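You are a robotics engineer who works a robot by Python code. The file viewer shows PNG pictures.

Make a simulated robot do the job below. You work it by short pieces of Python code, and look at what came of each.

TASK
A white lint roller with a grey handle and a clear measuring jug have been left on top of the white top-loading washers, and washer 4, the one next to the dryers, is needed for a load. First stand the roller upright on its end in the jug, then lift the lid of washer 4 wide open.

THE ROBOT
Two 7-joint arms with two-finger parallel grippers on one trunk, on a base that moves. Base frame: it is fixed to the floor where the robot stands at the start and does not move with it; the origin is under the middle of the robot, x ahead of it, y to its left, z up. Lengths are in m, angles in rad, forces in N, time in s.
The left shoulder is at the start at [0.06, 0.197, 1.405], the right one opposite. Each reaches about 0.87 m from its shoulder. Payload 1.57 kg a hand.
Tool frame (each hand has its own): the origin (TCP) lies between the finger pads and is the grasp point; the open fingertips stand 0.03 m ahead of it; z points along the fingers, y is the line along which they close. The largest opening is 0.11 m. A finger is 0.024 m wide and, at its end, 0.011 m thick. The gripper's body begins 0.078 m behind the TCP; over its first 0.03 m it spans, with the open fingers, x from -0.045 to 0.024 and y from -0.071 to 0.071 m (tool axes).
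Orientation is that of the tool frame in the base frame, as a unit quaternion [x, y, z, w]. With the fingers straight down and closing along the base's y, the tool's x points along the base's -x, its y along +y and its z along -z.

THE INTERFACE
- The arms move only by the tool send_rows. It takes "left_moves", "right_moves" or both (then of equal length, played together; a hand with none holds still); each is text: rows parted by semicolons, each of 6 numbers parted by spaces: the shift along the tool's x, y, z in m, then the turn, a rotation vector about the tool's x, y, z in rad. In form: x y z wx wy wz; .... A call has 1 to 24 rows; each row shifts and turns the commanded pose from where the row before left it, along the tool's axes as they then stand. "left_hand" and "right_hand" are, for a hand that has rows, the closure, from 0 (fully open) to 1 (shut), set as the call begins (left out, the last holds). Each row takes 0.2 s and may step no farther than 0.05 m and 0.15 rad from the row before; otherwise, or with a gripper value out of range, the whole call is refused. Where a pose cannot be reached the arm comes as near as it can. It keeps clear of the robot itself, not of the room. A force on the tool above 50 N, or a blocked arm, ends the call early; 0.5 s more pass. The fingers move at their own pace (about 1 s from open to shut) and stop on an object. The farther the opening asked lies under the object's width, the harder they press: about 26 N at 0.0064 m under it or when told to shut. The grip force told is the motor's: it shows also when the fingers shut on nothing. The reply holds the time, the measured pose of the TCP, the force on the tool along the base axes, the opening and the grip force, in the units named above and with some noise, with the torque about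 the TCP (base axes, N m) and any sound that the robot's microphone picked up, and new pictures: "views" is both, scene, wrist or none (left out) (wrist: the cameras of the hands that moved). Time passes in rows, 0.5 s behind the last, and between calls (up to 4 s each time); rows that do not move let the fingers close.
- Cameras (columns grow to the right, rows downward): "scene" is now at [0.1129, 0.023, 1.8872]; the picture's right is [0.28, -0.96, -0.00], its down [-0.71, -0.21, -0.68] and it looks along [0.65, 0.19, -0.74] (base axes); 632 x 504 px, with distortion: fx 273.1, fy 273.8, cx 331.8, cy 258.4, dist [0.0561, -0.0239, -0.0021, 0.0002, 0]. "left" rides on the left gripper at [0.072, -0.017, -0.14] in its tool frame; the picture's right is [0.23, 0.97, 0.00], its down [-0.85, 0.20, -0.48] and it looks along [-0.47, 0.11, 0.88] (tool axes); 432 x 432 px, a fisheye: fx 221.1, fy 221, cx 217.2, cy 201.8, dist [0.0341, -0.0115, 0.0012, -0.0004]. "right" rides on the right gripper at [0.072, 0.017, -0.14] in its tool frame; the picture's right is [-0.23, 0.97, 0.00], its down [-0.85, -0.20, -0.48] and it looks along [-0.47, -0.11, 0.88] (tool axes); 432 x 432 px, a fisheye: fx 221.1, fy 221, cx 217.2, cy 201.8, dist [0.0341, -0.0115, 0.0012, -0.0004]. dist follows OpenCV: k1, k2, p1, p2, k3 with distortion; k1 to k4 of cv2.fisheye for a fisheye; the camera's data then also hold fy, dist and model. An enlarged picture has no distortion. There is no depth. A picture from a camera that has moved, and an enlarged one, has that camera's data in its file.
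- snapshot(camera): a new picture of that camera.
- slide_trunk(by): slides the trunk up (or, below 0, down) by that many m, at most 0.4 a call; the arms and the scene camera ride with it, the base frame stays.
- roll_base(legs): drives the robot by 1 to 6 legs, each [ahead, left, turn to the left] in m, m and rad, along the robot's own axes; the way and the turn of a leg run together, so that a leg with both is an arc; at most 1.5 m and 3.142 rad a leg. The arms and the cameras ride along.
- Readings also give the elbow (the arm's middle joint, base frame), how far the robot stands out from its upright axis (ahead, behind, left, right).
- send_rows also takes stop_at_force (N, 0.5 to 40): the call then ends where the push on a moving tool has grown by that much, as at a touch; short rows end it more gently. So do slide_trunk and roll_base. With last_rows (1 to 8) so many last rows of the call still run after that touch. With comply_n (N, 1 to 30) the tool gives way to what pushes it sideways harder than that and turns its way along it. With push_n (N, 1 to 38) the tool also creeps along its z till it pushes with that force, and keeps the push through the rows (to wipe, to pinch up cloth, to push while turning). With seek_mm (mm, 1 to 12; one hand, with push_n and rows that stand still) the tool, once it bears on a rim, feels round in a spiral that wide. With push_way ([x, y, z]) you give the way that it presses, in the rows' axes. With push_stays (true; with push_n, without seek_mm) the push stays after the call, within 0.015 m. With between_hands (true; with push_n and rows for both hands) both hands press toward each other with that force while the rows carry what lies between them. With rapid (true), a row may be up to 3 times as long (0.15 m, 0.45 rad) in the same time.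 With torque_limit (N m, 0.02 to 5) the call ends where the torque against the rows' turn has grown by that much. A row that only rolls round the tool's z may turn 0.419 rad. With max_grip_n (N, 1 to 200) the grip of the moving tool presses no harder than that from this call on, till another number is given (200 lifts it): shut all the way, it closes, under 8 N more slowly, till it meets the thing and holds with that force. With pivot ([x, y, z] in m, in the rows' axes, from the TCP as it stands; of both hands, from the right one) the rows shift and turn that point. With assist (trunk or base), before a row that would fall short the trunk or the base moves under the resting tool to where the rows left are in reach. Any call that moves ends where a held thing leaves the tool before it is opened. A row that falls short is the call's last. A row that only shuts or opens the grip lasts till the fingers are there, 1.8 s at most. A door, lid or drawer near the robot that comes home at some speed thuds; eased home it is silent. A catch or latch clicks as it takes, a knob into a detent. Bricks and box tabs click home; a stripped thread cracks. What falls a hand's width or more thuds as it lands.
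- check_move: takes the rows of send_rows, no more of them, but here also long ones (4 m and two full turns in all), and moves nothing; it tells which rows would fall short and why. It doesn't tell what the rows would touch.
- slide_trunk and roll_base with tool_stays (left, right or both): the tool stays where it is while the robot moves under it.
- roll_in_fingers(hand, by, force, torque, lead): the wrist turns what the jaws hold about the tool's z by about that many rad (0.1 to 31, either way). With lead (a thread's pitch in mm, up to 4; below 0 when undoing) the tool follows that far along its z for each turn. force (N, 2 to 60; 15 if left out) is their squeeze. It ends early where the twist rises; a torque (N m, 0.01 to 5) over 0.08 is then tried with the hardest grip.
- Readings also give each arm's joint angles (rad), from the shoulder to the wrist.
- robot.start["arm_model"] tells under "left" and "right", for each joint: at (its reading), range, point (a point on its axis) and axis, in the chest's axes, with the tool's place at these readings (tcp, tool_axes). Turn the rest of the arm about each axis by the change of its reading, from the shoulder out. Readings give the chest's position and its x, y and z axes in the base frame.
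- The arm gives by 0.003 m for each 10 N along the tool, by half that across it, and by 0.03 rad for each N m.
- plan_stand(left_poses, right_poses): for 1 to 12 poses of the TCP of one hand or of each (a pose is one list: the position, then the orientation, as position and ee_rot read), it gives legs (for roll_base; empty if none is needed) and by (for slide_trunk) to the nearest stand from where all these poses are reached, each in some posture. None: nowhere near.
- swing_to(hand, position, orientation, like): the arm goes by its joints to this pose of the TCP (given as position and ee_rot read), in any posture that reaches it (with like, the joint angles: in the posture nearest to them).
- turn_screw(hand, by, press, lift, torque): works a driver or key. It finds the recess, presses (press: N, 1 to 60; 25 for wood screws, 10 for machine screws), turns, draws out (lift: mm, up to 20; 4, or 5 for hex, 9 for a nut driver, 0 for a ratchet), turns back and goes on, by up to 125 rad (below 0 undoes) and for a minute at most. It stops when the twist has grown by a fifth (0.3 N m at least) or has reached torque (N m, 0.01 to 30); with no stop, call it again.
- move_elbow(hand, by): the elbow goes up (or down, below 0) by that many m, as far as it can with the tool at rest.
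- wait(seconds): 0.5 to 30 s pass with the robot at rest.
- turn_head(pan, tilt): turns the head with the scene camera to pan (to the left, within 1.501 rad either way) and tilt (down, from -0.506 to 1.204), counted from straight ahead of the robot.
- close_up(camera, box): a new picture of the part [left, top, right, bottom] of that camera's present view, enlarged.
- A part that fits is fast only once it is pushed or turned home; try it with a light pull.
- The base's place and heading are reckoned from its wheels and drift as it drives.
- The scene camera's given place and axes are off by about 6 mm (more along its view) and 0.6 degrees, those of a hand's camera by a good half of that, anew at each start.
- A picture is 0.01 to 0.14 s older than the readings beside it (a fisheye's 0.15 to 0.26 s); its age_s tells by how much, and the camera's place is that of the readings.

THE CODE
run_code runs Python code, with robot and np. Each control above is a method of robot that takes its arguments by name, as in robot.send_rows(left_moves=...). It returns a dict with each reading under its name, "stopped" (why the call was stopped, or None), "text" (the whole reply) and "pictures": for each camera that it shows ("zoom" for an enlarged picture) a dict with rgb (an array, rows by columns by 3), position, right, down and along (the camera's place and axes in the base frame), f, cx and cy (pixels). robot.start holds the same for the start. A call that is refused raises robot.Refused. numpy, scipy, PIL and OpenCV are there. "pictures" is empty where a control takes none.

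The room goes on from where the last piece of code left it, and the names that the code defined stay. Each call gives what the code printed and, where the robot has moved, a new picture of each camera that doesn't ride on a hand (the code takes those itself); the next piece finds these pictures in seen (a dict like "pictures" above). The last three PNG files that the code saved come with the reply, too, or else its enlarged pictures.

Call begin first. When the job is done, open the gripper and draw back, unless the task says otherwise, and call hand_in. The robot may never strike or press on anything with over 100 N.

Request:
begin()

```text
The code runs in /workdir/runs/start0.
time: 0.0
left_position: [0.4311, 0.1344, 1.5024]
left_ee_rot: [0.0, 1.0, 0.0, -0.001]
left_force: [0.4, -0.1, -0.3]
left_torque: [-0.06, 0.03, -0.01]
left_gripper_width: 0.1097
left_grip_force: 0.1
left_joint angles: [-0.15, 0.093, 0.021, 1.478, -0.002, 1.571, 0.171]
left_elbow: [0.1224, 0.1875, 1.712]
right_position: [0.3976, -0.2132, 1.5272]
right_ee_rot: [0.0, 1.0, -0.001, 0.0]
right_force: [-0.3, -0.2, 0.8]
right_torque: [0.03, 0.01, 0.01]
right_gripper_width: 0.1102
right_grip_force: 0.1
right_joint angles: [-0.358, -0.024, -0.394, 1.529, -0.009, 1.635, -0.037]
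right_elbow: [0.0903, -0.2008, 1.7158]
trunk travel left (down, up): [-0.9, 0.09]
robot x, y, heading: [-0.0015, 0.0004, -0.007]
stands out: [0.475, 0.328, 0.308, 0.307]
chest position: [0.0027, -0.0007, 1.4043]
chest axes: [[1.0, 0.0, -0.0016], [0.0, 1.0, 0.0002], [0.0016, -0.0002, 1.0]]
head pan, tilt: [0.286, 0.826]
at 0 s; pictures: scene
```

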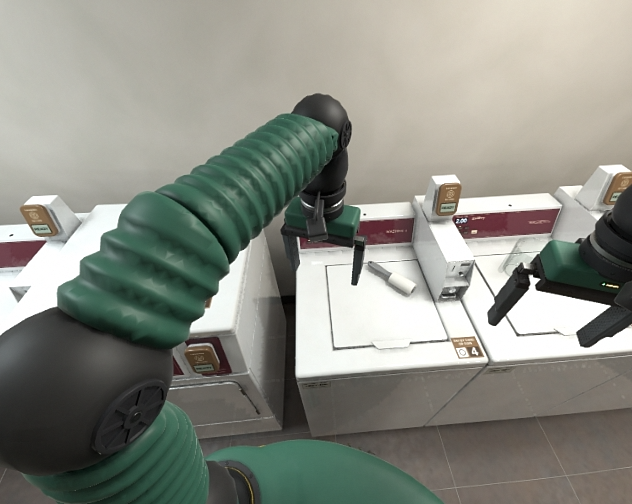

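```python
import json
from PIL import Image
print({k:(v if k not in('pictures','arm_model') else '...') for k,v in robot.start.items()})
print(robot.start['arm_model'])
p=robot.start['pictures']['scene']
print({k:v for k,v in p.items() if k!='rgb'})
r=robot.close_up(camera='scene',box=[290,160,500,380]); Image.fromarray(r['pictures']['zoom']['rgb']).save('a.png')
print({k:v for k,v in r['pictures']['zoom'].items() if k!='rgb'}, r['pictures']['zoom']['rgb'].shape)
r=robot.snapshot(camera='left'); Image.fromarray(r['pictures']['left']['rgb']).save('b.png')
r=robot.snapshot(camera='right'); Image.fromarray(r['pictures']['right']['rgb']).save('c.png')
print({k:v for k,v in r['pictures']['right'].items() if k!='rgb'})
```

```text
{'stopped': None, 'text': 'time: 0.0\nleft_position: [0.4311, 0.1344, 1.5024]\nleft_ee_rot: [0.0, 1.0, 0.0, -0.001]\nleft_force: [0.4, -0.1, -0.3]\nleft_torque: [-0.06, 0.03, -0.01]\nleft_gripper_width: 0.1097\nleft_grip_force: 0.1\nleft_joint angles: [-0.15, 0.093, 0.021, 1.478, -0.002, 1.571, 0.171]\nleft_elbow: [0.1224, 0.1875, 1.712]\nright_position: [0.3976, -0.2132, 1.5272]\nright_ee_rot: [0.0, 1.0, -0.001, 0.0]\nright_force: [-0.3, -0.2, 0.8]\nright_torque: [0.03, 0.01, 0.01]\nright_gripper_width: 0.1102\nright_grip_force: 0.1\nright_joint angles: [-0.358, -0.024, -0.394, 1.529, -0.009, 1.635, -0.037]\nright_elbow: [0.0903, -0.2008, 1.7158]\ntrunk travel left (down, up): [-0.9, 0.09]\nrobot x, y, heading: [-0.0015, 0.0004, -0.007]\nstands out: [0.475, 0.328, 0.308, 0.307]\nchest position: [0.0027, -0.0007, 1.4043]\nchest axes: [[1.0, 0.0, -0.0016], [0.0, 1.0, 0.0002], [0.0016, -0.0002, 1.0]]\nhead pan, tilt: [0.286, 0.826]', 'time': 0.0, 'left_position': [0.4311, 0.1344, 1.5024], 'left_ee_rot': [0.0, 1.0, 0.0, -0.001], 'left_force': [0.4, -0.1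, -0.3], 'left_torque': [-0.06, 0.03, -0.01], 'left_gripper_width': 0.1097, 'left_grip_force': 0.1, 'left_joint angles': [-0.15, 0.093, 0.021, 1.478, -0.002, 1.571, 0.171], 'left_elbow': [0.1224, 0.1875, 1.712], 'right_position': [0.3976, -0.2132, 1.5272], 'right_ee_rot': [0.0, 1.0, -0.001, 0.0], 'right_force': [-0.3, -0.2, 0.8], 'right_torque': [0.03, 0.01, 0.01], 'right_gripper_width': 0.1102, 'right_grip_force': 0.1, 'right_joint angles': [-0.358, -0.024, -0.394, 1.529, -0.009, 1.635, -0.037], 'right_elbow': [0.0903, -0.2008, 1.7158], 'trunk travel left (down, up)': [-0.9, 0.09], 'robot x, y, heading': [-0.0015, 0.0004, -0.007], 'stands out': [0.475, 0.328, 0.308, 0.307], 'chest position': [0.0027, -0.0007, 1.4043], 'chest axes': [[1.0, 0.0, -0.0016], [0.0, 1.0, 0.0002], [0.0016, -0.0002, 1.0]], 'head pan, tilt': [0.286, 0.826], 'pictures': '...', 'arm_model': '...'}
{'left': {'at': [-0.14957, 0.0918, 0.02164, 1.47829, -0.00209, 1.57097, 0.17122], 'range': [[-2.25147, 2.25147], [-0.31416, 2.70526], [-2.56563, 2.56563], [0.03491, 2.56563], [-2.86234, 2.86234], [-2.00713, 2.00713], [-3.00197, 3.00197]], 'point': [[0.058, 0.1975, -0.099], [0.0578, 0.1975, 0.001], [0.0661, 0.1962, 0.0938], [0.1203, 0.1873, 0.3072], [0.2178, 0.1705, 0.3429], [0.4251, 0.1347, 0.3434], [0.4253, 0.1347, 0.2734]], 'axis': [[-0.0016, 0.0002, 1.0], [0.149, 0.9888, 0.0], [-0.0891, 0.0134, -0.9959], [0.1702, 0.9854, -0.0019], [-0.9854, 0.1702, -0.0024], [0.1702, 0.9854, 0.0002], [-0.0021, 0.0002, 1.0]], 'slides': [False, False, False, False, False, False, False], 'tcp': [0.4256, 0.1347, 0.1004], 'tool_axes': [[-1.0, -0.0001, -0.0021], [-0.0001, 1.0, -0.0002], [0.0021, -0.0002, -1.0]]}, 'right': {'at': [-0.35762, -0.02461, -0.39462, 1.52838, -0.00942, 1.63537, -0.03752], 'range': [[-2.25147, 2.25147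], [-0.31416, 2.70526], [-2.56563, 2.56563], [0.03491, 2.56563], [-2.86234, 2.86234], [-2.00713, 2.00713], [-3.00197, 3.00197]], 'point': [[0.058, -0.1969, -0.0989], [0.0578, -0.1969, 0.0011], [0.0555, -0.1977, 0.0943], [0.0856, -0.2008, 0.3125], [0.182, -0.2047, 0.3545], [0.3917, -0.2126, 0.3685], [0.3919, -0.2126, 0.2985]], 'axis': [[0.0016, -0.0002, -1.0], [-0.3501, 0.9367, -0.0007], [-0.0245, -0.0084, 0.9997], [0.0369, 0.9993, 0.0093], [0.9971, -0.0374, 0.0667], [0.0375, 0.9993, 0.0], [0.002, -0.0001, -1.0]], 'slides': [False, False, False, False, False, False, False], 'tcp': [0.3922, -0.2127, 0.1255], 'tool_axes': [[-1.0, 0.0, -0.002], [0.0, 1.0, -0.0001], [0.002, -0.0001, -1.0]]}}
{'position': array([0.1129, 0.023 , 1.8872]), 'right': array([ 2.816e-01, -9.595e-01, -6.000e-04]), 'down': array([-0.7066, -0.2069, -0.6767]), 'along': array([ 0.6491,  0.191 , -0.7363]), 'f': 273.1, 'cx': 331.8, 'cy': 258.4, 'fy': 273.8, 'dist': array([ 0.0561, -0.0239, -0.0021,  0.0002,  0.    ]), 'model': 'radial', 'age_s': 0.033}
{'position': array([0.1129, 0.023 , 1.8872]), 'right': array([ 2.816e-01, -9.595e-01, -6.000e-04]), 'down': array([-0.7066, -0.2069, -0.6767]), 'along': array([ 0.6491,  0.191 , -0.7363]), 'f': 633.2, 'cx': 172.7, 'cy': 225.2, 'age_s': 0.033} (504, 632, 3)
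{'position': array([ 0.326 , -0.1965,  1.6691]), 'right': array([2.284e-01, 9.735e-01, 1.000e-04]), 'down': array([ 0.8559, -0.2008,  0.4764]), 'along': array([ 0.4639, -0.1088, -0.8792]), 'f': 221.1, 'cx': 217.2, 'cy': 201.8, 'fy': 221.0, 'dist': array([ 0.0341, -0.0115,  0.0012, -0.0004]), 'model': 'fisheye', 'age_s': 0.224}
at 0 s; pictures: a.png, b.png, c.png
```

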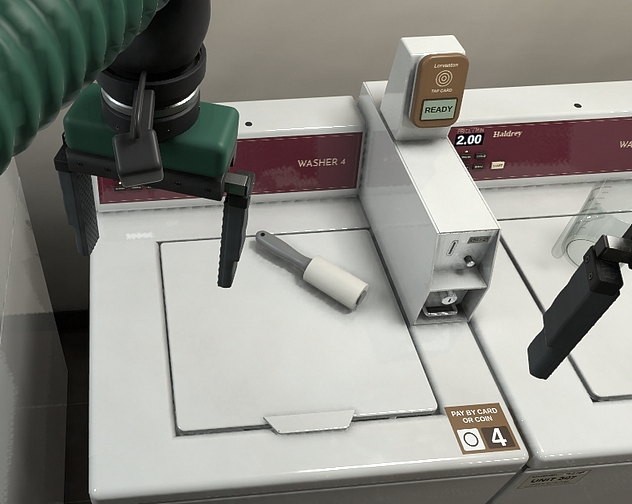

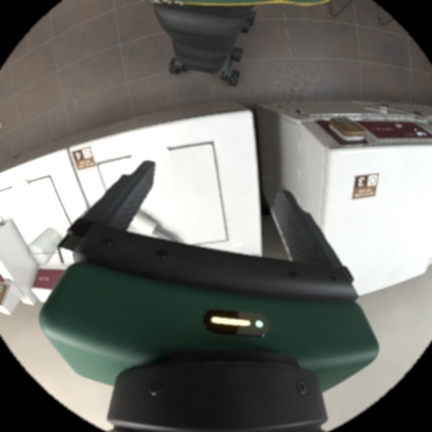

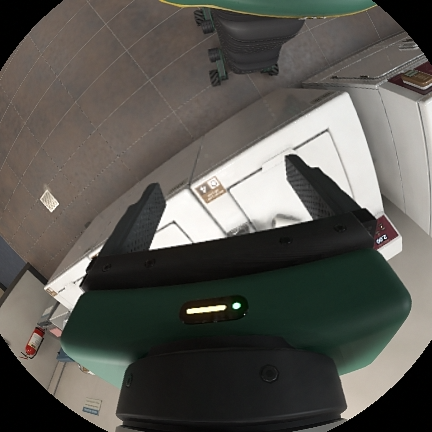

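```python
import cv2
from scipy.spatial.transform import Rotation as Rot
def ray(p,u,v):
    f=p['f'];fy=p.get('fy',f)
    K=np.array([[f,0,p['cx']],[0,fy,p['cy']],[0,0,1.]])
    pt=np.array([[[u,v]]],float)
    if p.get('model')=='fisheye': x,y=cv2.fisheye.undistortPoints(pt,K,np.array(p['dist'],float))[0,0]
    elif p.get('model')=='radial': x,y=cv2.undistortPoints(pt,K,np.array(p['dist'],float))[0,0]
    else: x,y=(u-p['cx'])/f,(v-p['cy'])/fy
    d=x*np.array(p['right'])+y*np.array(p['down'])+np.array(p['along'])
    return np.array(p['position']),d/np.linalg.norm(d)
def onz(p,u,v,z):
    o,d=ray(p,u,v); return o+d*(z-o[2])/d[2]
def tri(*obs):
    A=np.zeros((3,3));b=np.zeros(3);rs=[]
    for p,u,v in obs:
        o,d=ray(p,u,v);M=np.eye(3)-np.outer(d,d);A+=M;b+=M@o;rs.append((o,M))
    X=np.linalg.solve(A,b)
    return X,[round(float(np.linalg.norm(M@(X-o))),4) for o,M in rs]
def proj(p,X):
    X=np.atleast_2d(X)-np.array(p['position'])
    C=np.stack([X@p['right'],X@p['down'],X@p['along']],1)
    f=p['f'];fy=p.get('fy',f)
    K=np.array([[f,0,p['cx']],[0,fy,p['cy']],[0,0,1.]])
    if p.get('model')=='fisheye': return cv2.fisheye.projectPoints(C[:,None,:],np.zeros(3),np.zeros(3),K,np.array(p['dist'],float))[0][:,0]
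    if p.get('model')=='radial': return cv2.projectPoints(C,np.zeros(3),np.zeros(3),K,np.array(p['dist'],float))[0][:,0]
    return np.stack([f*C[:,0]/C[:,2]+p['cx'],fy*C[:,1]/C[:,2]+p['cy']],1)
def save(p,n): Image.fromarray(p['rgb']).save(n+'.png')
P={}
def zoom(cam,box,n):
    p=robot.close_up(camera=cam,box=[int(b) for b in box])['pictures']['zoom'];P[n]=p;save(p,n);return p
def snap(cam,n):
    p=robot.snapshot(camera=cam)['pictures'][cam];P[n]=p;save(p,n);return p
np.set_printoptions(precision=4,suppress=True)
zoom('scene',[290,160,500,380],'z0')
r=robot.turn_head(pan=-0.15,tilt=0.8)
P['s1']=r['pictures']['scene']
print(r['text'])
zoom('scene',[310,160,470,320],'z1')
```

```text
time: 1.3
left_position: [0.4312, 0.1343, 1.5026]
left_ee_rot: [0.0, 1.0, 0.0, -0.001]
left_force: [-0.2, 0.3, 0.4]
left_torque: [0.0, 0.02, -0.01]
left_gripper_width: 0.1097
left_grip_force: 0.0
left_joint angles: [-0.15, 0.093, 0.021, 1.477, -0.002, 1.573, 0.171]
left_elbow: [0.1224, 0.1875, 1.712]
right_position: [0.3977, -0.2134, 1.5274]
right_ee_rot: [0.0, 1.0, -0.001, 0.0]
right_force: [0.0, -0.3, -0.1]
right_torque: [0.01, -0.02, -0.01]
right_gripper_width: 0.1102
right_grip_force: 0.2
right_joint angles: [-0.358, -0.023, -0.394, 1.527, -0.009, 1.637, -0.038]
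right_elbow: [0.0849, -0.2013, 1.7164]
trunk travel left (down, up): [-0.9, 0.09]
robot x, y, heading: [-0.0015, 0.0004, -0.007]
stands out: [0.476, 0.328, 0.308, 0.307]
chest position: [0.0027, -0.0007, 1.4043]
chest axes: [[1.0, 0.0, -0.0016], [0.0, 1.0, 0.0002], [0.0016, -0.0002, 1.0]]
head pan, tilt: [-0.148, 0.798]
at 1 s; pictures: scene, z0.png, z1.png
```

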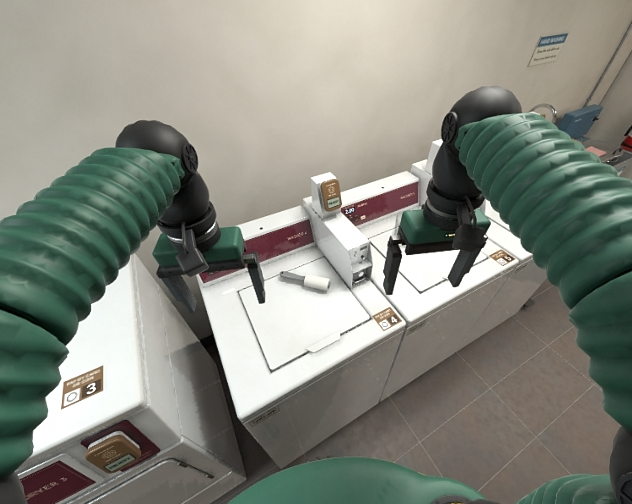

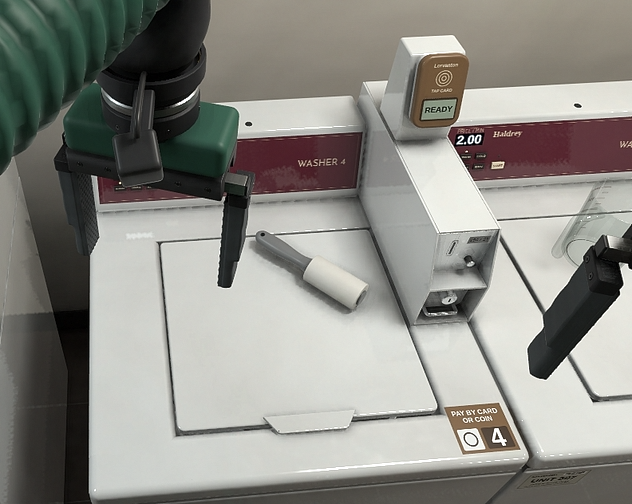

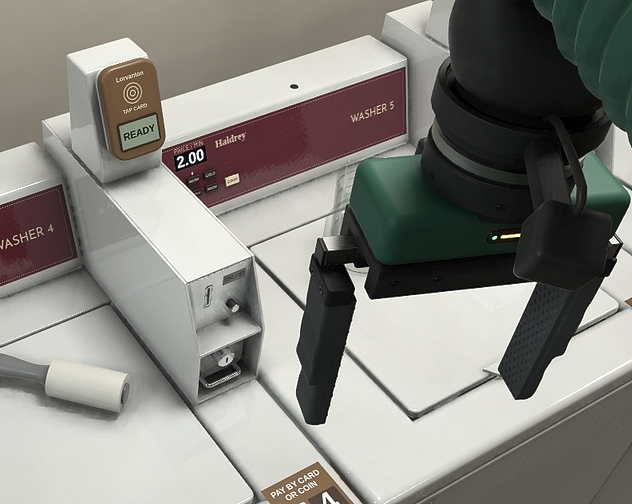

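```python
S={}
def upd(r):
    S.update({k:v for k,v in r.items() if k not in('pictures','text')}); return r
def pose(h): return np.array(S[h+'_position']),Rot.from_quat(S[h+'_ee_rot'])
def brief(r,hs=('left','right')):
    print('t',r['time'],'stopped',r['stopped'])
    for h in hs:
        print(h,r[h+'_position'],r[h+'_ee_rot'],'F',r[h+'_force'],'T',r[h+'_torque'],'w',r[h+'_gripper_width'],r[h+'_grip_force'],'q',r[h+'_joint angles'],'el',r[h+'_elbow'])
    known=('time','left_','right_','trunk','robot x','stands','chest','head')
    for l in r['text'].split('\n'):
        if not l.startswith(known): print('  >>',l)
def mkrows(p0,R0,wps,step=0.04,rs=0.12,n=None):
    rows=[];pc,Rc=p0,R0
    for (p1,R1) in wps:
        p1=np.array(p1,float);rv=(Rc.inv()*R1).as_rotvec()
        k=n or max(1,int(np.ceil(max(np.linalg.norm(p1-pc)/step,np.linalg.norm(rv)/rs))))
        pa,Ra=pc,Rc
        for i in range(1,k+1):
            pn=pa+(p1-pa)*i/k;Rn=Ra*Rot.from_rotvec(rv*i/k)
            rows.append(np.r_[Rc.inv().apply(pn-pc),(Rc.inv()*Rn).as_rotvec()]);pc,Rc=pn,Rn
    return rows
def txt(rows): return '; '.join(' '.join('%.5f'%x for x in r) for r in rows)
def go(h,p=None,R=None,wps=None,step=0.04,rs=0.12,grip=None,quiet=False,**kw):
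    p0,R0=pose(h)
    if wps is None: wps=[(p0 if p is None else p,R0 if R is None else R)]
    rows=mkrows(p0,R0,wps,step,rs)
    for i in range(0,len(rows),24):
        a={h+'_moves':txt(rows[i:i+24])}
        if grip is not None:a[h+'_hand']=grip
        r=upd(robot.send_rows(**a,**kw))
        if r['stopped']:break
    if not quiet: brief(r,(h,))
    return r
def chk(h,wps):
    p0,R0=pose(h)
    r=robot.check_move(**{h+'_moves':txt(mkrows(p0,R0,wps,n=1))}); print(r['text']); return r
def frame(z,y):
    z=np.array(z,float);z/=np.linalg.norm(z);y=np.array(y,float);y=y-z*(y@z);y/=np.linalg.norm(y)
    return Rot.from_matrix(np.stack([np.cross(y,z),y,z],1))
upd(r)
go('right',[0.25,-0.50,1.50])
go('left',[0.28,0.42,1.55])
r=upd(robot.turn_head(pan=0.0,tilt=0.8));P['s2']=r['pictures']['scene']
zoom('scene',[260,190,470,360],'z2')
```

```text
t 3.5 stopped None
right [0.2466, -0.5017, 1.503] [-0.001, 1.0, 0.004, -0.001] F [0.9, 0.4, 0.9] T [0.01, -0.03, -0.01] w 0.1102 0.1 q [0.087, 0.054, -0.981, 1.55, 0.047, 1.566, -1.068] el [0.0936, -0.2299, 1.71]
  >> right joints allow a turn about the tool's z of: [4.887, -1.92]
t 6.4 stopped None
left [0.281, 0.4219, 1.549] [0.0, 1.0, 0.0, -0.001] F [-0.3, 0.6, 0.2] T [0.05, 0.04, 0.0] w 0.1097 0.0 q [0.253, -0.086, -0.499, 1.513, -0.042, 1.703, -0.756] el [0.0608, 0.215, 1.717]
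  >> left joints allow a turn about the tool's z of: [2.269, -3.665]
at 8 s; pictures: scene, z2.png
```

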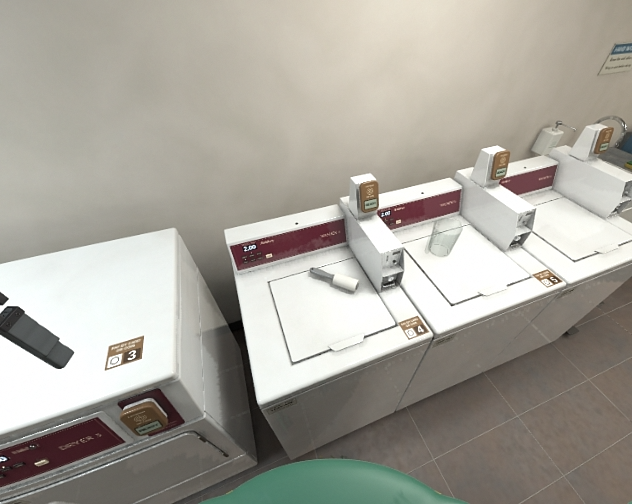

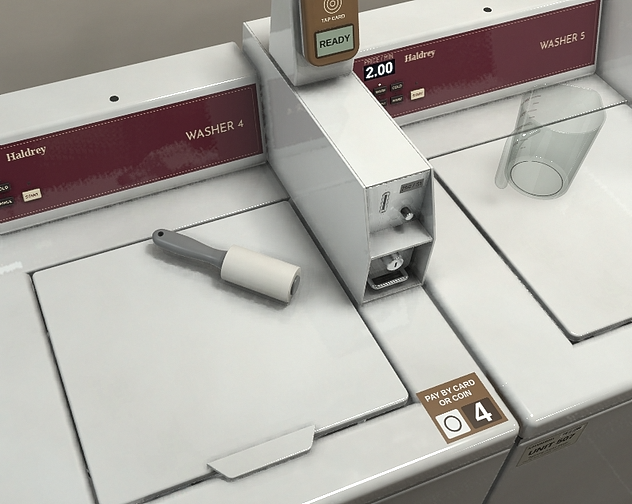

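```python
s=P['s2']
for n,uv in dict(fl=(293,459),fr=(396,410),dr=(257,461)).items(): print(n,onz(s,*uv,0.02))
for z in (0.85,0.9,0.95,1.0):
    print(z,[onz(s,*uv,z) for uv in [(258,404),(433,338),(269,281),(292,364),(397,326)]])
zoom('scene',[410,205,480,275],'zj')
zoom('scene',[295,250,375,310],'zr')
zoom('scene',[300,315,390,375],'zt')
```

```text
fl [0.3957 0.2133 0.02  ]
fr [ 0.6363 -0.3954  0.02  ]
dr [0.3884 0.4095 0.02  ]
0.85 [array([0.4251, 0.255 , 0.85  ]), array([ 0.6715, -0.4167,  0.85  ]), array([0.9739, 0.3063, 0.85  ]), array([0.5631, 0.1519, 0.85  ]), array([ 0.7259, -0.2792,  0.85  ])]
0.9 [array([0.4102, 0.2428, 0.9   ]), array([ 0.6448, -0.3967,  0.9   ]), array([0.9327, 0.2915, 0.9   ]), array([0.5416, 0.1446, 0.9   ]), array([ 0.6966, -0.2658,  0.9   ])]
0.95 [array([0.3954, 0.2305, 0.95  ]), array([ 0.6182, -0.3767,  0.95  ]), array([0.8915, 0.2767, 0.95  ]), array([0.5202, 0.1372, 0.95  ]), array([ 0.6673, -0.2524,  0.95  ])]
1.0 [array([0.3805, 0.2182, 1.    ]), array([ 0.5915, -0.3566,  1.    ]), array([0.8502, 0.262 , 1.    ]), array([0.4987, 0.1299, 1.    ]), array([ 0.638, -0.239,  1.   ])]
at 8 s; pictures: zj.png, zr.png, zt.png
```

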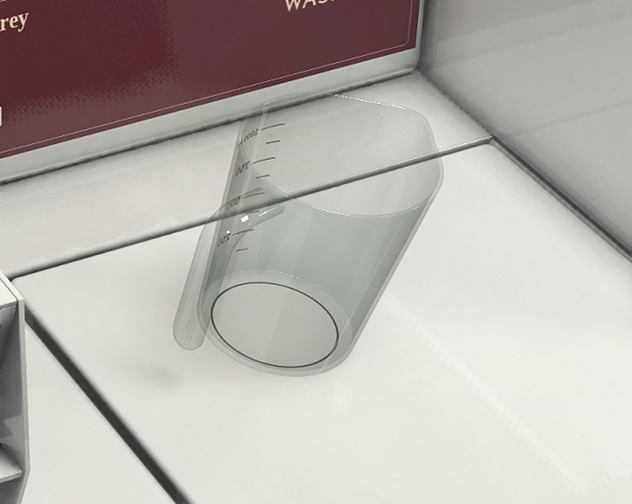

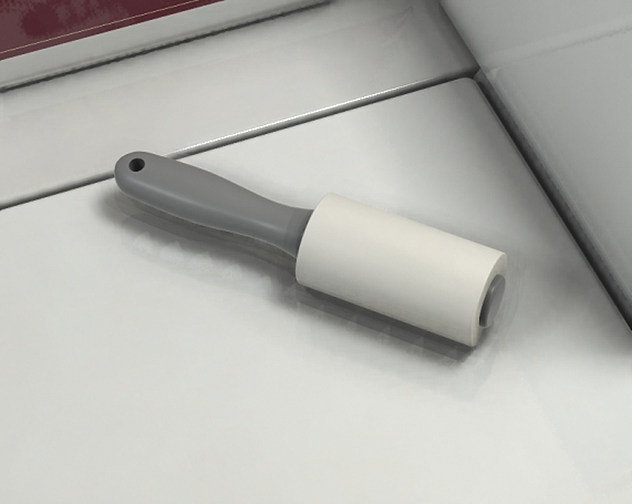

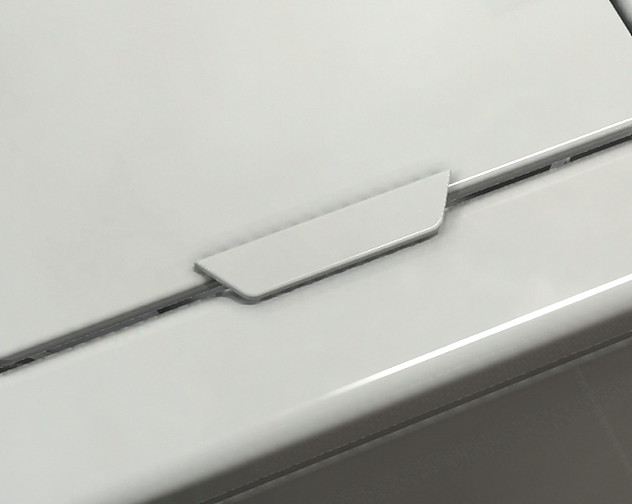

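```python
r=upd(robot.slide_trunk(by=-0.2));brief(r)
snap('scene','s3')
def zoomat(cam,X,n,half=35,ref=None):
    p=robot.snapshot(camera=cam)['pictures'][cam]
    u,v=proj(p,np.array(X,float))[0]
    asp=1.254 if cam=='scene' else 1
    return zoom(cam,[round(u-half*asp),round(v-half),round(u+half*asp),round(v+half)],n)
Xj=onz(P['zj'],320,250,0.99);Xr=onz(P['zr'],320,250,0.94);Xt=onz(P['zt'],320,250,0.93);print(Xj,Xr,Xt)
zoomat('scene',Xj,'zj2');zoomat('scene',Xr,'zr2');zoomat('scene',Xt,'zt2');
```

```text
t 10.5 stopped None
left [0.2806, 0.4225, 1.3498] [0.0, 1.0, 0.0, -0.001] F [0.0, 1.0, 0.3] T [0.02, 0.02, 0.04] w 0.1097 0.1 q [0.26, -0.086, -0.492, 1.52, -0.042, 1.696, -0.756] el [0.0589, 0.2132, 1.5167]
right [0.2464, -0.4993, 1.3037] [0.0, 1.0, 0.0, 0.0] F [-0.7, 0.6, -0.2] T [0.0, 0.02, 0.03] w 0.1102 0.1 q [0.07, 0.052, -0.991, 1.557, 0.042, 1.557, -1.061] el [0.092, -0.2291, 1.5175]
[ 1.1171 -0.5549  0.99  ] [ 0.9065 -0.0181  0.94  ] [ 0.6012 -0.0525  0.93  ]
at 11 s; pictures: scene, zj2.png, zr2.png, zt2.png
```

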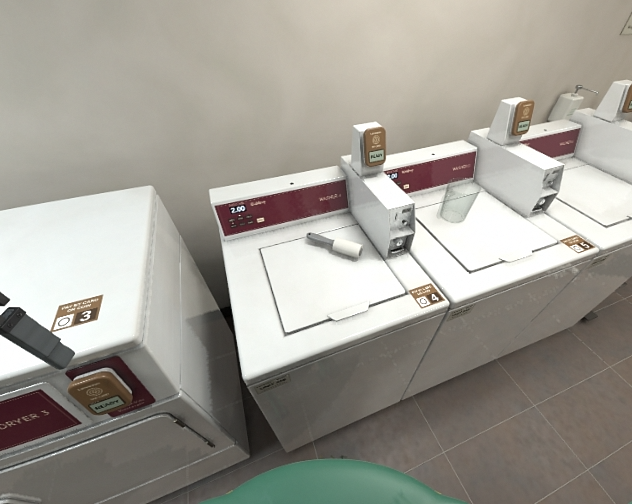

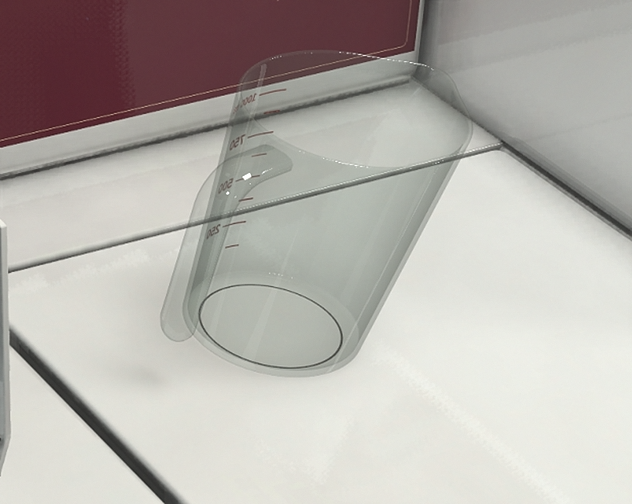

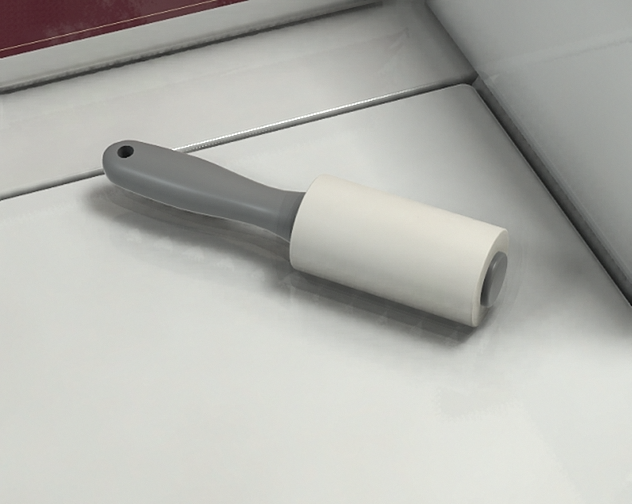

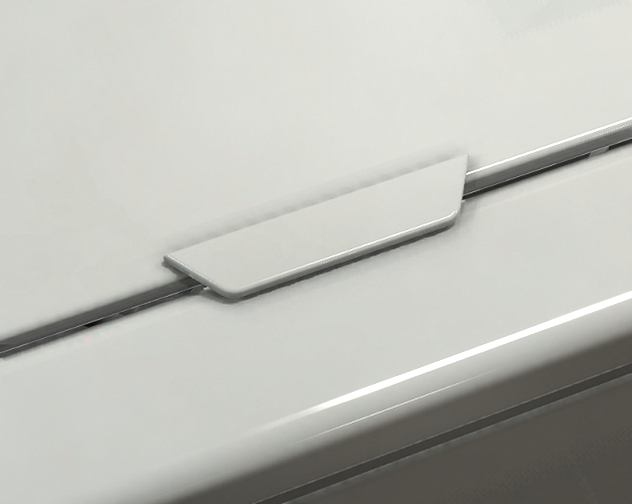

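```python
def T(n,a,b,ua,ub): X,e=tri((P[a],*ua),(P[b],*ub));print(n,X,e);return X
T('hole','zr','zr2',(136.5,164),(125.5,151))
T('cap','zr','zr2',(493,300),(495,279))
T('lidBR','zr','zr2',(474,73),(476,81))
T('tabL','zt','zt2',(196,262),(164,256))
T('tabR','zt','zt2',(449,170),(467,154))
T('tabFL','zt','zt2',(251,298),(233,293))
T('tabFR','zt','zt2',(437,228),(456,215))
T('jugbase','zj','zj2',(275,325),(271,326))
T('1000','zj','zj2',(285,124),(286,90))
T('250','zj','zj2',(255,230),(246,222))
T('lid5BR','zj','zj2',(493,139),(502,144))
T('lidBL','s2','s3',(269,281),(260,249))
T('lidFL','s2','s3',(292,364),(285,334))
T('lidFR','s2','s3',(397,326),(408,293))
T('reader top','s2','s3',(351,177),(353,125))
T('console L','s2','s3',(224,230),(209,189))
T('dryer BR','s2','s3',(176,229),(152,186))
```

```text
hole [0.9085 0.0831 1.0112] [0.0002, 0.0002]
cap [ 0.8223 -0.1069  1.0004] [0.0002, 0.0002]
lidBR [ 1.0163 -0.1116  0.9719] [0.001, 0.001]
tabL [0.5707 0.0135 0.9779] [0.0006, 0.0006]
tabR [ 0.6188 -0.1181  0.9831] [0.0002, 0.0002]
tabFL [ 0.5475 -0.0146  0.9865] [0.0, 0.0]
tabFR [ 0.582  -0.1087  0.9913] [0.0002, 0.0002]
jugbase [ 1.0577 -0.5116  0.9771] [0.0002, 0.0002]
1000 [ 1.1178 -0.5009  1.0974] [0.0002, 0.0002]
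250 [ 1.1133 -0.5033  1.0117] [0.0006, 0.0006]
lid5BR [ 1.2506 -0.7221  0.9785] [0.0006, 0.0006]
lidBL [0.8943 0.2792 0.946 ] [0.0014, 0.0014]
lidFL [0.5039 0.1315 0.9881] [0.0002, 0.0002]
lidFR [ 0.6365 -0.2388  1.0022] [0.0005, 0.0005]
reader top [ 1.1285 -0.0781  1.3207] [0.0017, 0.0017]
console L [1.0263 0.4592 1.1287] [0.0004, 0.0004]
dryer BR [0.9943 0.6372 1.1587] [0.0014, 0.0014]
at 11 s; pictures: none, as the robot has not moved
```

```python
print(S['stands out'],S['robot x, y, heading'],S['chest position'])
ZL=0.975
for n,uv in dict(BL=(260,249),FL=(285,334),FR=(408,293),topFL=(243,378),topFR=(449,303)).items(): print(n,onz(P['s3'],*uv,ZL))
for n,uv in dict(BL=(269,281),FL=(292,364),FR=(397,326)).items(): print(n,onz(P['s2'],*uv,ZL))
ax=np.array([0.41,0.91,0]);ax/=np.linalg.norm(ax)
g=np.array([0.89,0.04,1.0])
for al in (0,15,30):
    a=np.radians(al);z=-np.cos(a)*np.array([0,0,1])-np.sin(a)*ax
    x=-np.cos(a)*ax+np.sin(a)*np.array([0,0,1]);R=frame(z,np.cross(z,x))
    for h in('left','right'):
        r=robot.plan_stand(**{h+'_poses':[list(g)+list(R.as_quat())]});print(al,h,r['text'])
snap('left','l');snap('right','r');
```

```text
[0.332, 0.328, 0.494, 0.57] [-0.0015, 0.0004, -0.007] [0.0007, 0.0005, 1.2073]
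BL [0.8635 0.2696 0.975 ]
FL [0.5111 0.1337 0.975 ]
FR [ 0.6568 -0.2487  0.975 ]
topFL [0.3896 0.2255 0.975 ]
topFR [ 0.6182 -0.3683  0.975 ]
BL [0.8708 0.2694 0.975 ]
FL [0.5094 0.1336 0.975 ]
FR [ 0.6526 -0.2457  0.975 ]
0 left legs: [[0.225, -0.225, 0.0], [0.0, 0.0, -1.047]]
by: 0.0
0 right legs: [[0.15, -0.15, 0.0], [0.0, 0.0, 1.571]]
by: 0.0
15 left legs: [[0.225, -0.225, 0.0], [0.0, 0.0, -1.047]]
by: 0.0
15 right legs: None
by: None
30 left legs: None
by: None
30 right legs: None
by: None
at 11 s; pictures: scene, l.png, r.png
```

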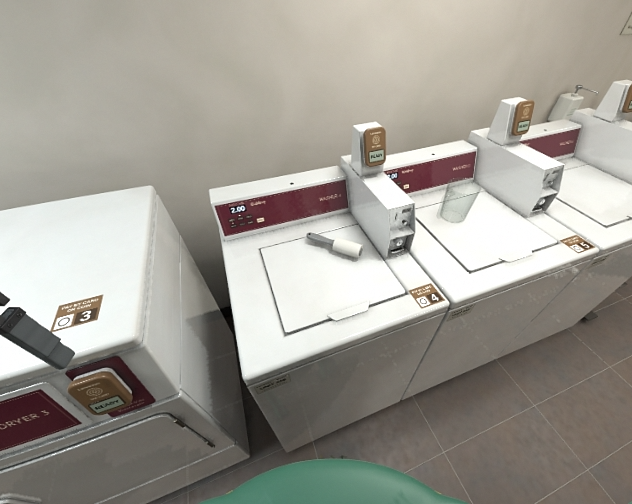

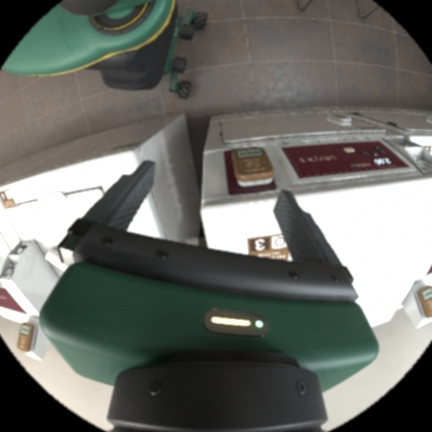

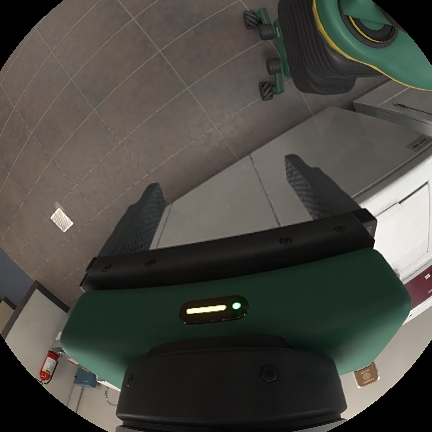

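```python
for n,uv in dict(w1=(250,18),w2=(266,93)).items(): print(n,onz(P['r'],*uv,0.07))
for n,uv in dict(w1=(201,19),w2=(184,90)).items(): print(n,onz(P['l'],*uv,0.07))
zoom('right',[220,0,380,160],'a');zoom('left',[90,0,230,140],'b')
AM=robot.start['arm_model']
def fk(h,q):
    m=AM[h];R=np.eye(3);t=np.zeros(3);pts=[];axs=[]
    for i in range(7):
        p=R@np.array(m['point'][i])+t;a=R@np.array(m['axis'][i]);a/=np.linalg.norm(a);pts.append(p);axs.append(a)
        Q=Rot.from_rotvec(a*(q[i]-m['at'][i])).as_matrix()
        R=Q@R;t=Q@(t-p)+p
    return R@np.array(m['tcp'])+t,R@np.array(m['tool_axes']).T,np.array(pts),np.array(axs)
for h in('left','right'):
    p,R,pts,_=fk(h,S[h+'_joint angles']);print(p+S['chest position'],S[h+'_position'],R,pts[3]+S['chest position'])
from scipy.optimize import least_squares
def ik(h,p,R,q0,w=0.002):
    rg=np.array(AM[h]['range']);lo,hi=rg[:,0]+0.03,rg[:,1]-0.03;q0=np.clip(q0,lo+1e-3,hi-1e-3);Rm=R.as_matrix()
    def f(q):
        pp,RR,_,_=fk(h,q);return np.r_[pp-p,0.3*Rot.from_matrix(Rm.T@RR).as_rotvec(),w*(q-q0)]
    s=least_squares(f,q0,bounds=(lo,hi),max_nfev=60);return s.x,np.linalg.norm(s.fun[:6])
r=upd(robot.turn_head(pan=-1.5,tilt=0.8));save(r['pictures']['scene'],'c')
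r=upd(robot.turn_head(pan=1.5,tilt=0.8))
```

```text
w1 [-0.2317 -0.1936  0.07  ]
w2 [ 0.2441 -0.1989  0.07  ]
w1 [-0.222   0.2105  0.07  ]
w2 [0.244  0.2088 0.07  ]
[0.2774 0.4243 1.352 ] [0.2806, 0.4225, 1.3498] [[-1.      0.0002  0.0018]
 [ 0.0002  1.      0.0014]
 [-0.0018  0.0014 -1.    ]] [0.058  0.2154 1.5205]
[ 0.2439 -0.4982  1.3058] [0.2464, -0.4993, 1.3037] [[-1.      0.     -0.0002]
 [ 0.      1.     -0.0001]
 [ 0.0002 -0.0001 -1.    ]] [ 0.0914 -0.2284  1.5177]
at 16 s; pictures: scene, a.png, b.png, c.png
```

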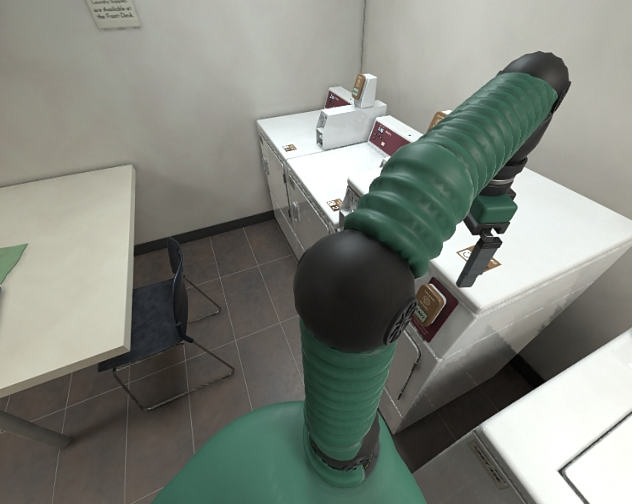

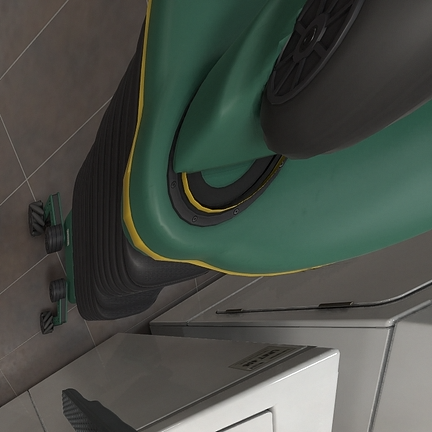

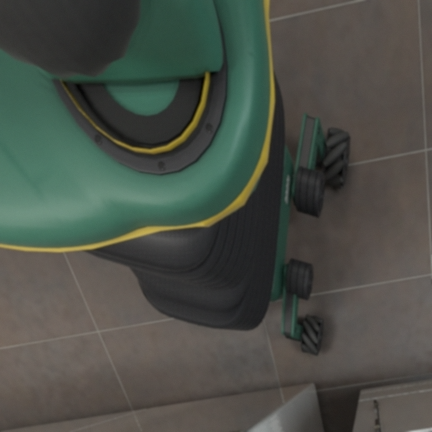

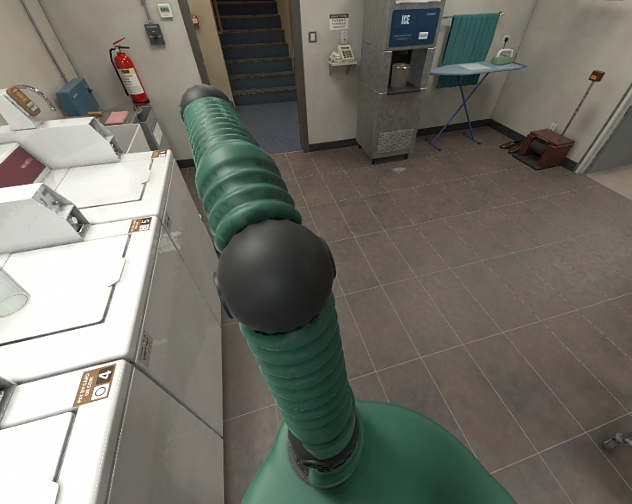

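```python
TH=0.364
def setW(th):
    global TH,U,V;TH=th;U=np.array([np.cos(th),np.sin(th),0]);V=np.array([-np.sin(th),np.cos(th),0])
setW(TH);Z=np.array([0,0,1.])
def W(u,v,z): return u*U+v*V+z*Z
def toW(X): X=np.array(X);return np.array([X@U,X@V,X[2]])
def drive(u,v,hrel=None,**kw):
    x,y,h=S['robot x, y, heading'];t=W(u,v,0)[:2]-[x,y]
    dh=0 if hrel is None else TH+hrel-h
    a=np.cos(h)*t[0]+np.sin(h)*t[1];l=-np.sin(h)*t[0]+np.cos(h)*t[1]
    legs=[]
    if np.hypot(a,l)>0.004: legs.append([float(a),float(l),0])
    if abs(dh)>0.004: legs.append([0,0,float(dh)])
    r=upd(robot.roll_base(legs=legs,**kw));x,y,h=S['robot x, y, heading'];print('base W',toW([x,y,0])[:2],'hrel',h-TH,r['stopped']);return r
r=upd(robot.slide_trunk(by=0.08))
r=drive(-0.07,-0.15,np.radians(-80));brief(r)
r=drive(0.04,-0.21);brief(r)
r=upd(robot.turn_head(pan=1.3,tilt=0.85));P['s4']=r['pictures']['scene']
snap('left','l');snap('right','r');
```

```text
base W [-0.0702 -0.1524] hrel -1.403 None
t 21.8 stopped None
left [0.4883, -0.1957, 1.4307] [0.497, 0.868, 0.002, 0.001] F [-0.5, -0.8, -0.2] T [-0.02, -0.06, 0.03] w 0.1097 0.1 q [0.248, -0.084, -0.504, 1.504, -0.042, 1.71, -0.756] el [0.2028, -0.1068, 1.5959]
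right [-0.3226, -0.633, 1.3806] [0.499, 0.867, 0.003, 0.001] F [-0.5, -0.3, -0.3] T [0.04, -0.01, 0.03] w 0.1102 0.0 q [0.073, 0.054, -0.99, 1.543, 0.045, 1.569, -1.063] el [-0.1619, -0.3626, 1.5923]
base W [ 0.0422 -0.2057] hrel -1.4060000000000001 None
t 23.7 stopped None
left [0.6397, -0.1956, 1.4215] [0.496, 0.868, -0.006, -0.006] F [0.2, -0.3, -0.8] T [-0.02, -0.03, 0.04] w 0.1097 0.1 q [0.251, -0.08, -0.508, 1.504, -0.04, 1.709, -0.759] el [0.3356, -0.1213, 1.5967]
right [-0.1729, -0.6325, 1.3913] [0.496, 0.869, -0.007, -0.005] F [0.1, 0.5, 0.1] T [0.0, -0.02, 0.0] w 0.1102 0.0 q [0.068, 0.049, -0.988, 1.545, 0.04, 1.571, -1.059] el [-0.038, -0.3748, 1.5909]
at 25 s; pictures: scene, l.png, r.png
```

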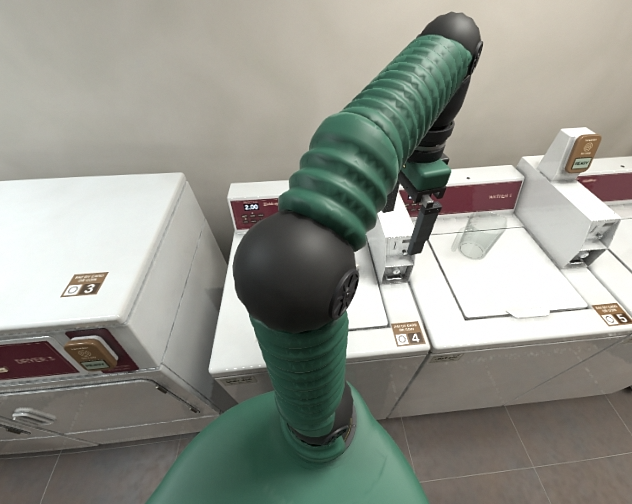

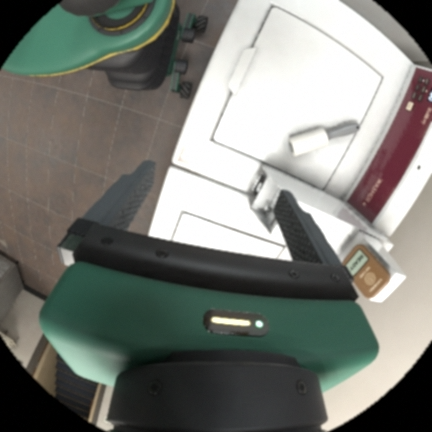

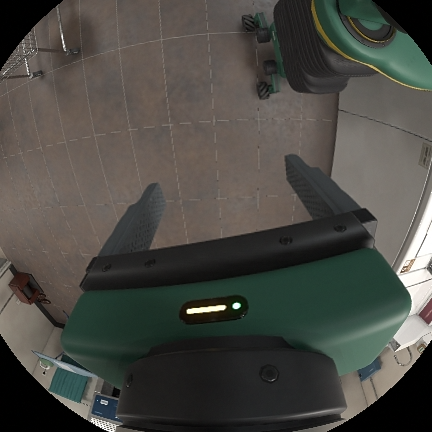

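```python
zoom('left',[275,95,375,195],'lr1')
zoom('left',[140,0,300,160],'lt1')
for n,uv in dict(w1=(201,22),w2=(186,90)).items(): print(n,toW(onz(P['l'],*uv,0.07)))
for n,uv in dict(e1=(172,163),e2=(237,3),FL=(274,6),FR=(212,141),BL=(384,77)).items(): print(n,toW(onz(P['l'],*uv,ZL)))
print(toW(S['left_position']))
def Rgrasp(ax,al,be=0):
    a=np.radians(al);z=-np.cos(a)*Z-np.sin(a)*ax
    x=-np.cos(a)*ax+np.sin(a)*Z;R=frame(z,np.cross(z,x))
    return Rot.from_rotvec(ax*np.radians(be))*R
print(toW(g))
Rg=Rgrasp(ax,0)
chk('left',[(W(0.76,-0.25,1.25),Rg)]);
```

```text
w1 [0.2037 0.0479 0.07  ]
w2 [ 0.2871 -0.4139  0.07  ]
e1 [ 0.4351 -0.5778  0.975 ]
e2 [ 0.4309 -0.1047  0.975 ]
FL [ 0.518  -0.0682  0.975 ]
FR [ 0.517  -0.4765  0.975 ]
BL [ 0.8999 -0.0592  0.975 ]
[ 0.5078 -0.4138  1.4289]
[ 0.8459 -0.2795  1.    ]
every row is in reach
at 25 s; pictures: scene, lr1.png, lt1.png
```

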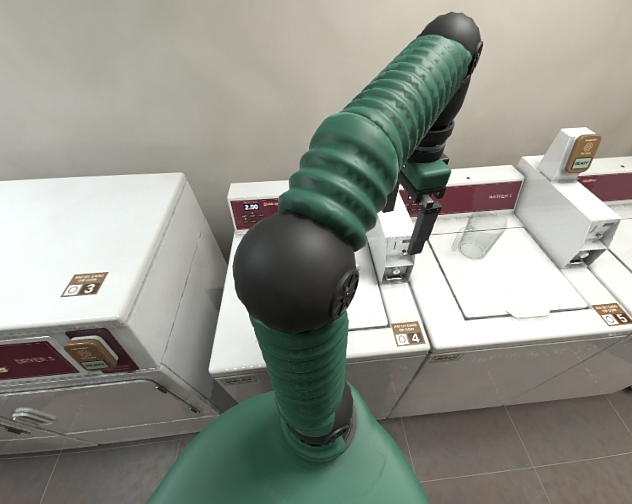

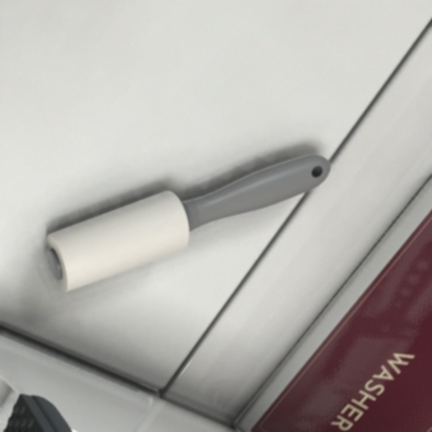

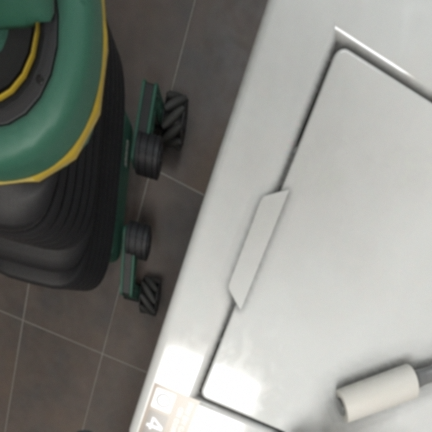

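```python
go('left',W(0.74,-0.25,1.25),Rg)
p=snap('left','l2')
r=drive(0.087,-0.21);brief(r,('left',))
print(toW(S['left_position']))
p=snap('left','l3')
zoomat('left',W(0.82,-0.31,1.0),'lr3',half=60);
```

```text
t 29.4 stopped None
left [0.7801, 0.0306, 1.2495] [-0.545, 0.839, -0.002, -0.002] F [0.0, -0.5, -0.4] T [0.02, 0.03, -0.01] w 0.1097 0.1 q [0.843, 0.651, -0.871, 1.311, 0.492, 1.4, 0.499] el [0.5222, -0.1443, 1.518]
  >> left joints allow a turn about the tool's z of: [3.84, -2.793]
base W [ 0.0878 -0.2157] hrel -1.4049999999999998 None
t 31.0 stopped None
left [0.8299, 0.0449, 1.2459] [-0.544, 0.839, 0.001, -0.004] F [0.1, -0.5, -1.1] T [-0.01, 0.01, 0.0] w 0.1097 0.2 q [0.867, 0.679, -0.86, 1.276, 0.503, 1.412, 0.497] el [0.5733, -0.1294, 1.5115]
[ 0.7915 -0.2535  1.2459]
at 31 s; pictures: scene, l2.png, l3.png, lr3.png
```

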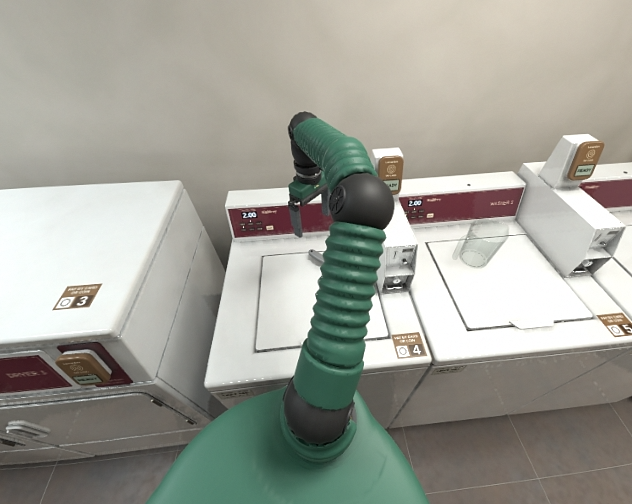

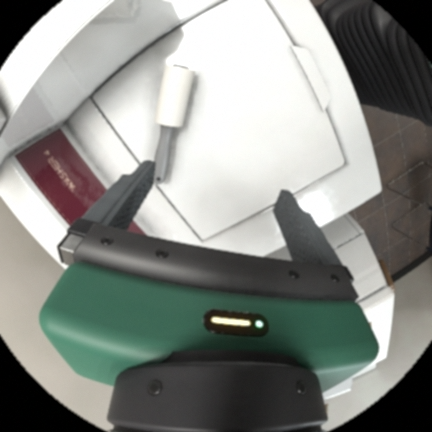

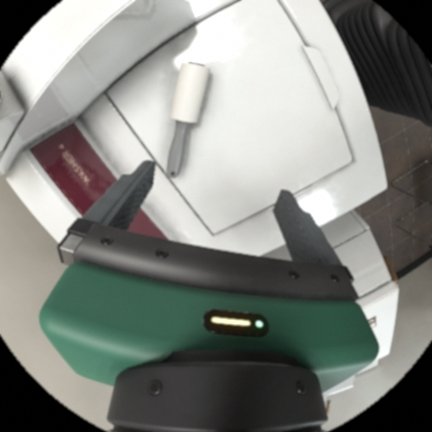

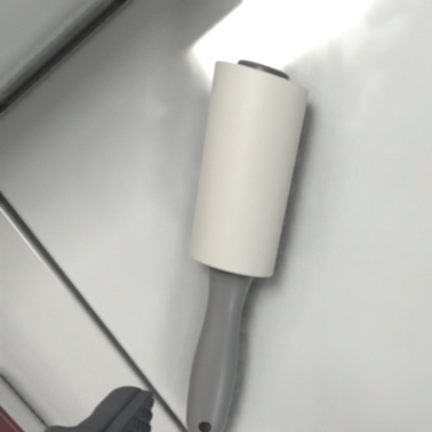

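```python
X=T('hole','lr1','lr3',(317,172),(204.5,427));print(toW(X))
X=T('cap','lr1','lr3',(54,264),(264,66));print(toW(X))
print(toW(onz(P['lr3'],204.5,427,1.01)),toW(onz(P['lr3'],262,72,1.0)),toW(onz(P['lr3'],231,272,1.0)))
zoomat('left',W(0.85,-0.28,1.0),'lr3b',half=60);
go('left',W(0.835,-0.285,1.12),Rg)
snap('left','l4');zoomat('left',W(0.85,-0.28,1.0),'lr4',half=95);
```

```text
hole [0.9427 0.11   0.9418] [0.0111, 0.0111]
[ 0.9201 -0.2328  0.9418]
cap [ 0.8499 -0.1048  0.8995] [0.0106, 0.0106]
[ 0.7569 -0.4006  0.8995]
[ 0.8969 -0.2362  1.01  ] [ 0.7576 -0.3731  1.    ] [ 0.8285 -0.3031  1.    ]
t 32.2 stopped None
left [0.8849, 0.0305, 1.1202] [-0.545, 0.839, 0.0, 0.0] F [-0.2, -1.2, -0.3] T [0.01, -0.03, 0.05] w 0.1097 0.1 q [0.89, 0.895, -0.75, 1.278, 0.611, 1.187, 0.524] el [0.6192, -0.1308, 1.4584]
  >> left joints allow a turn about the tool's z of: [4.189, -2.618]
at 32 s; pictures: scene, lr3b.png, l4.png, lr4.png
```

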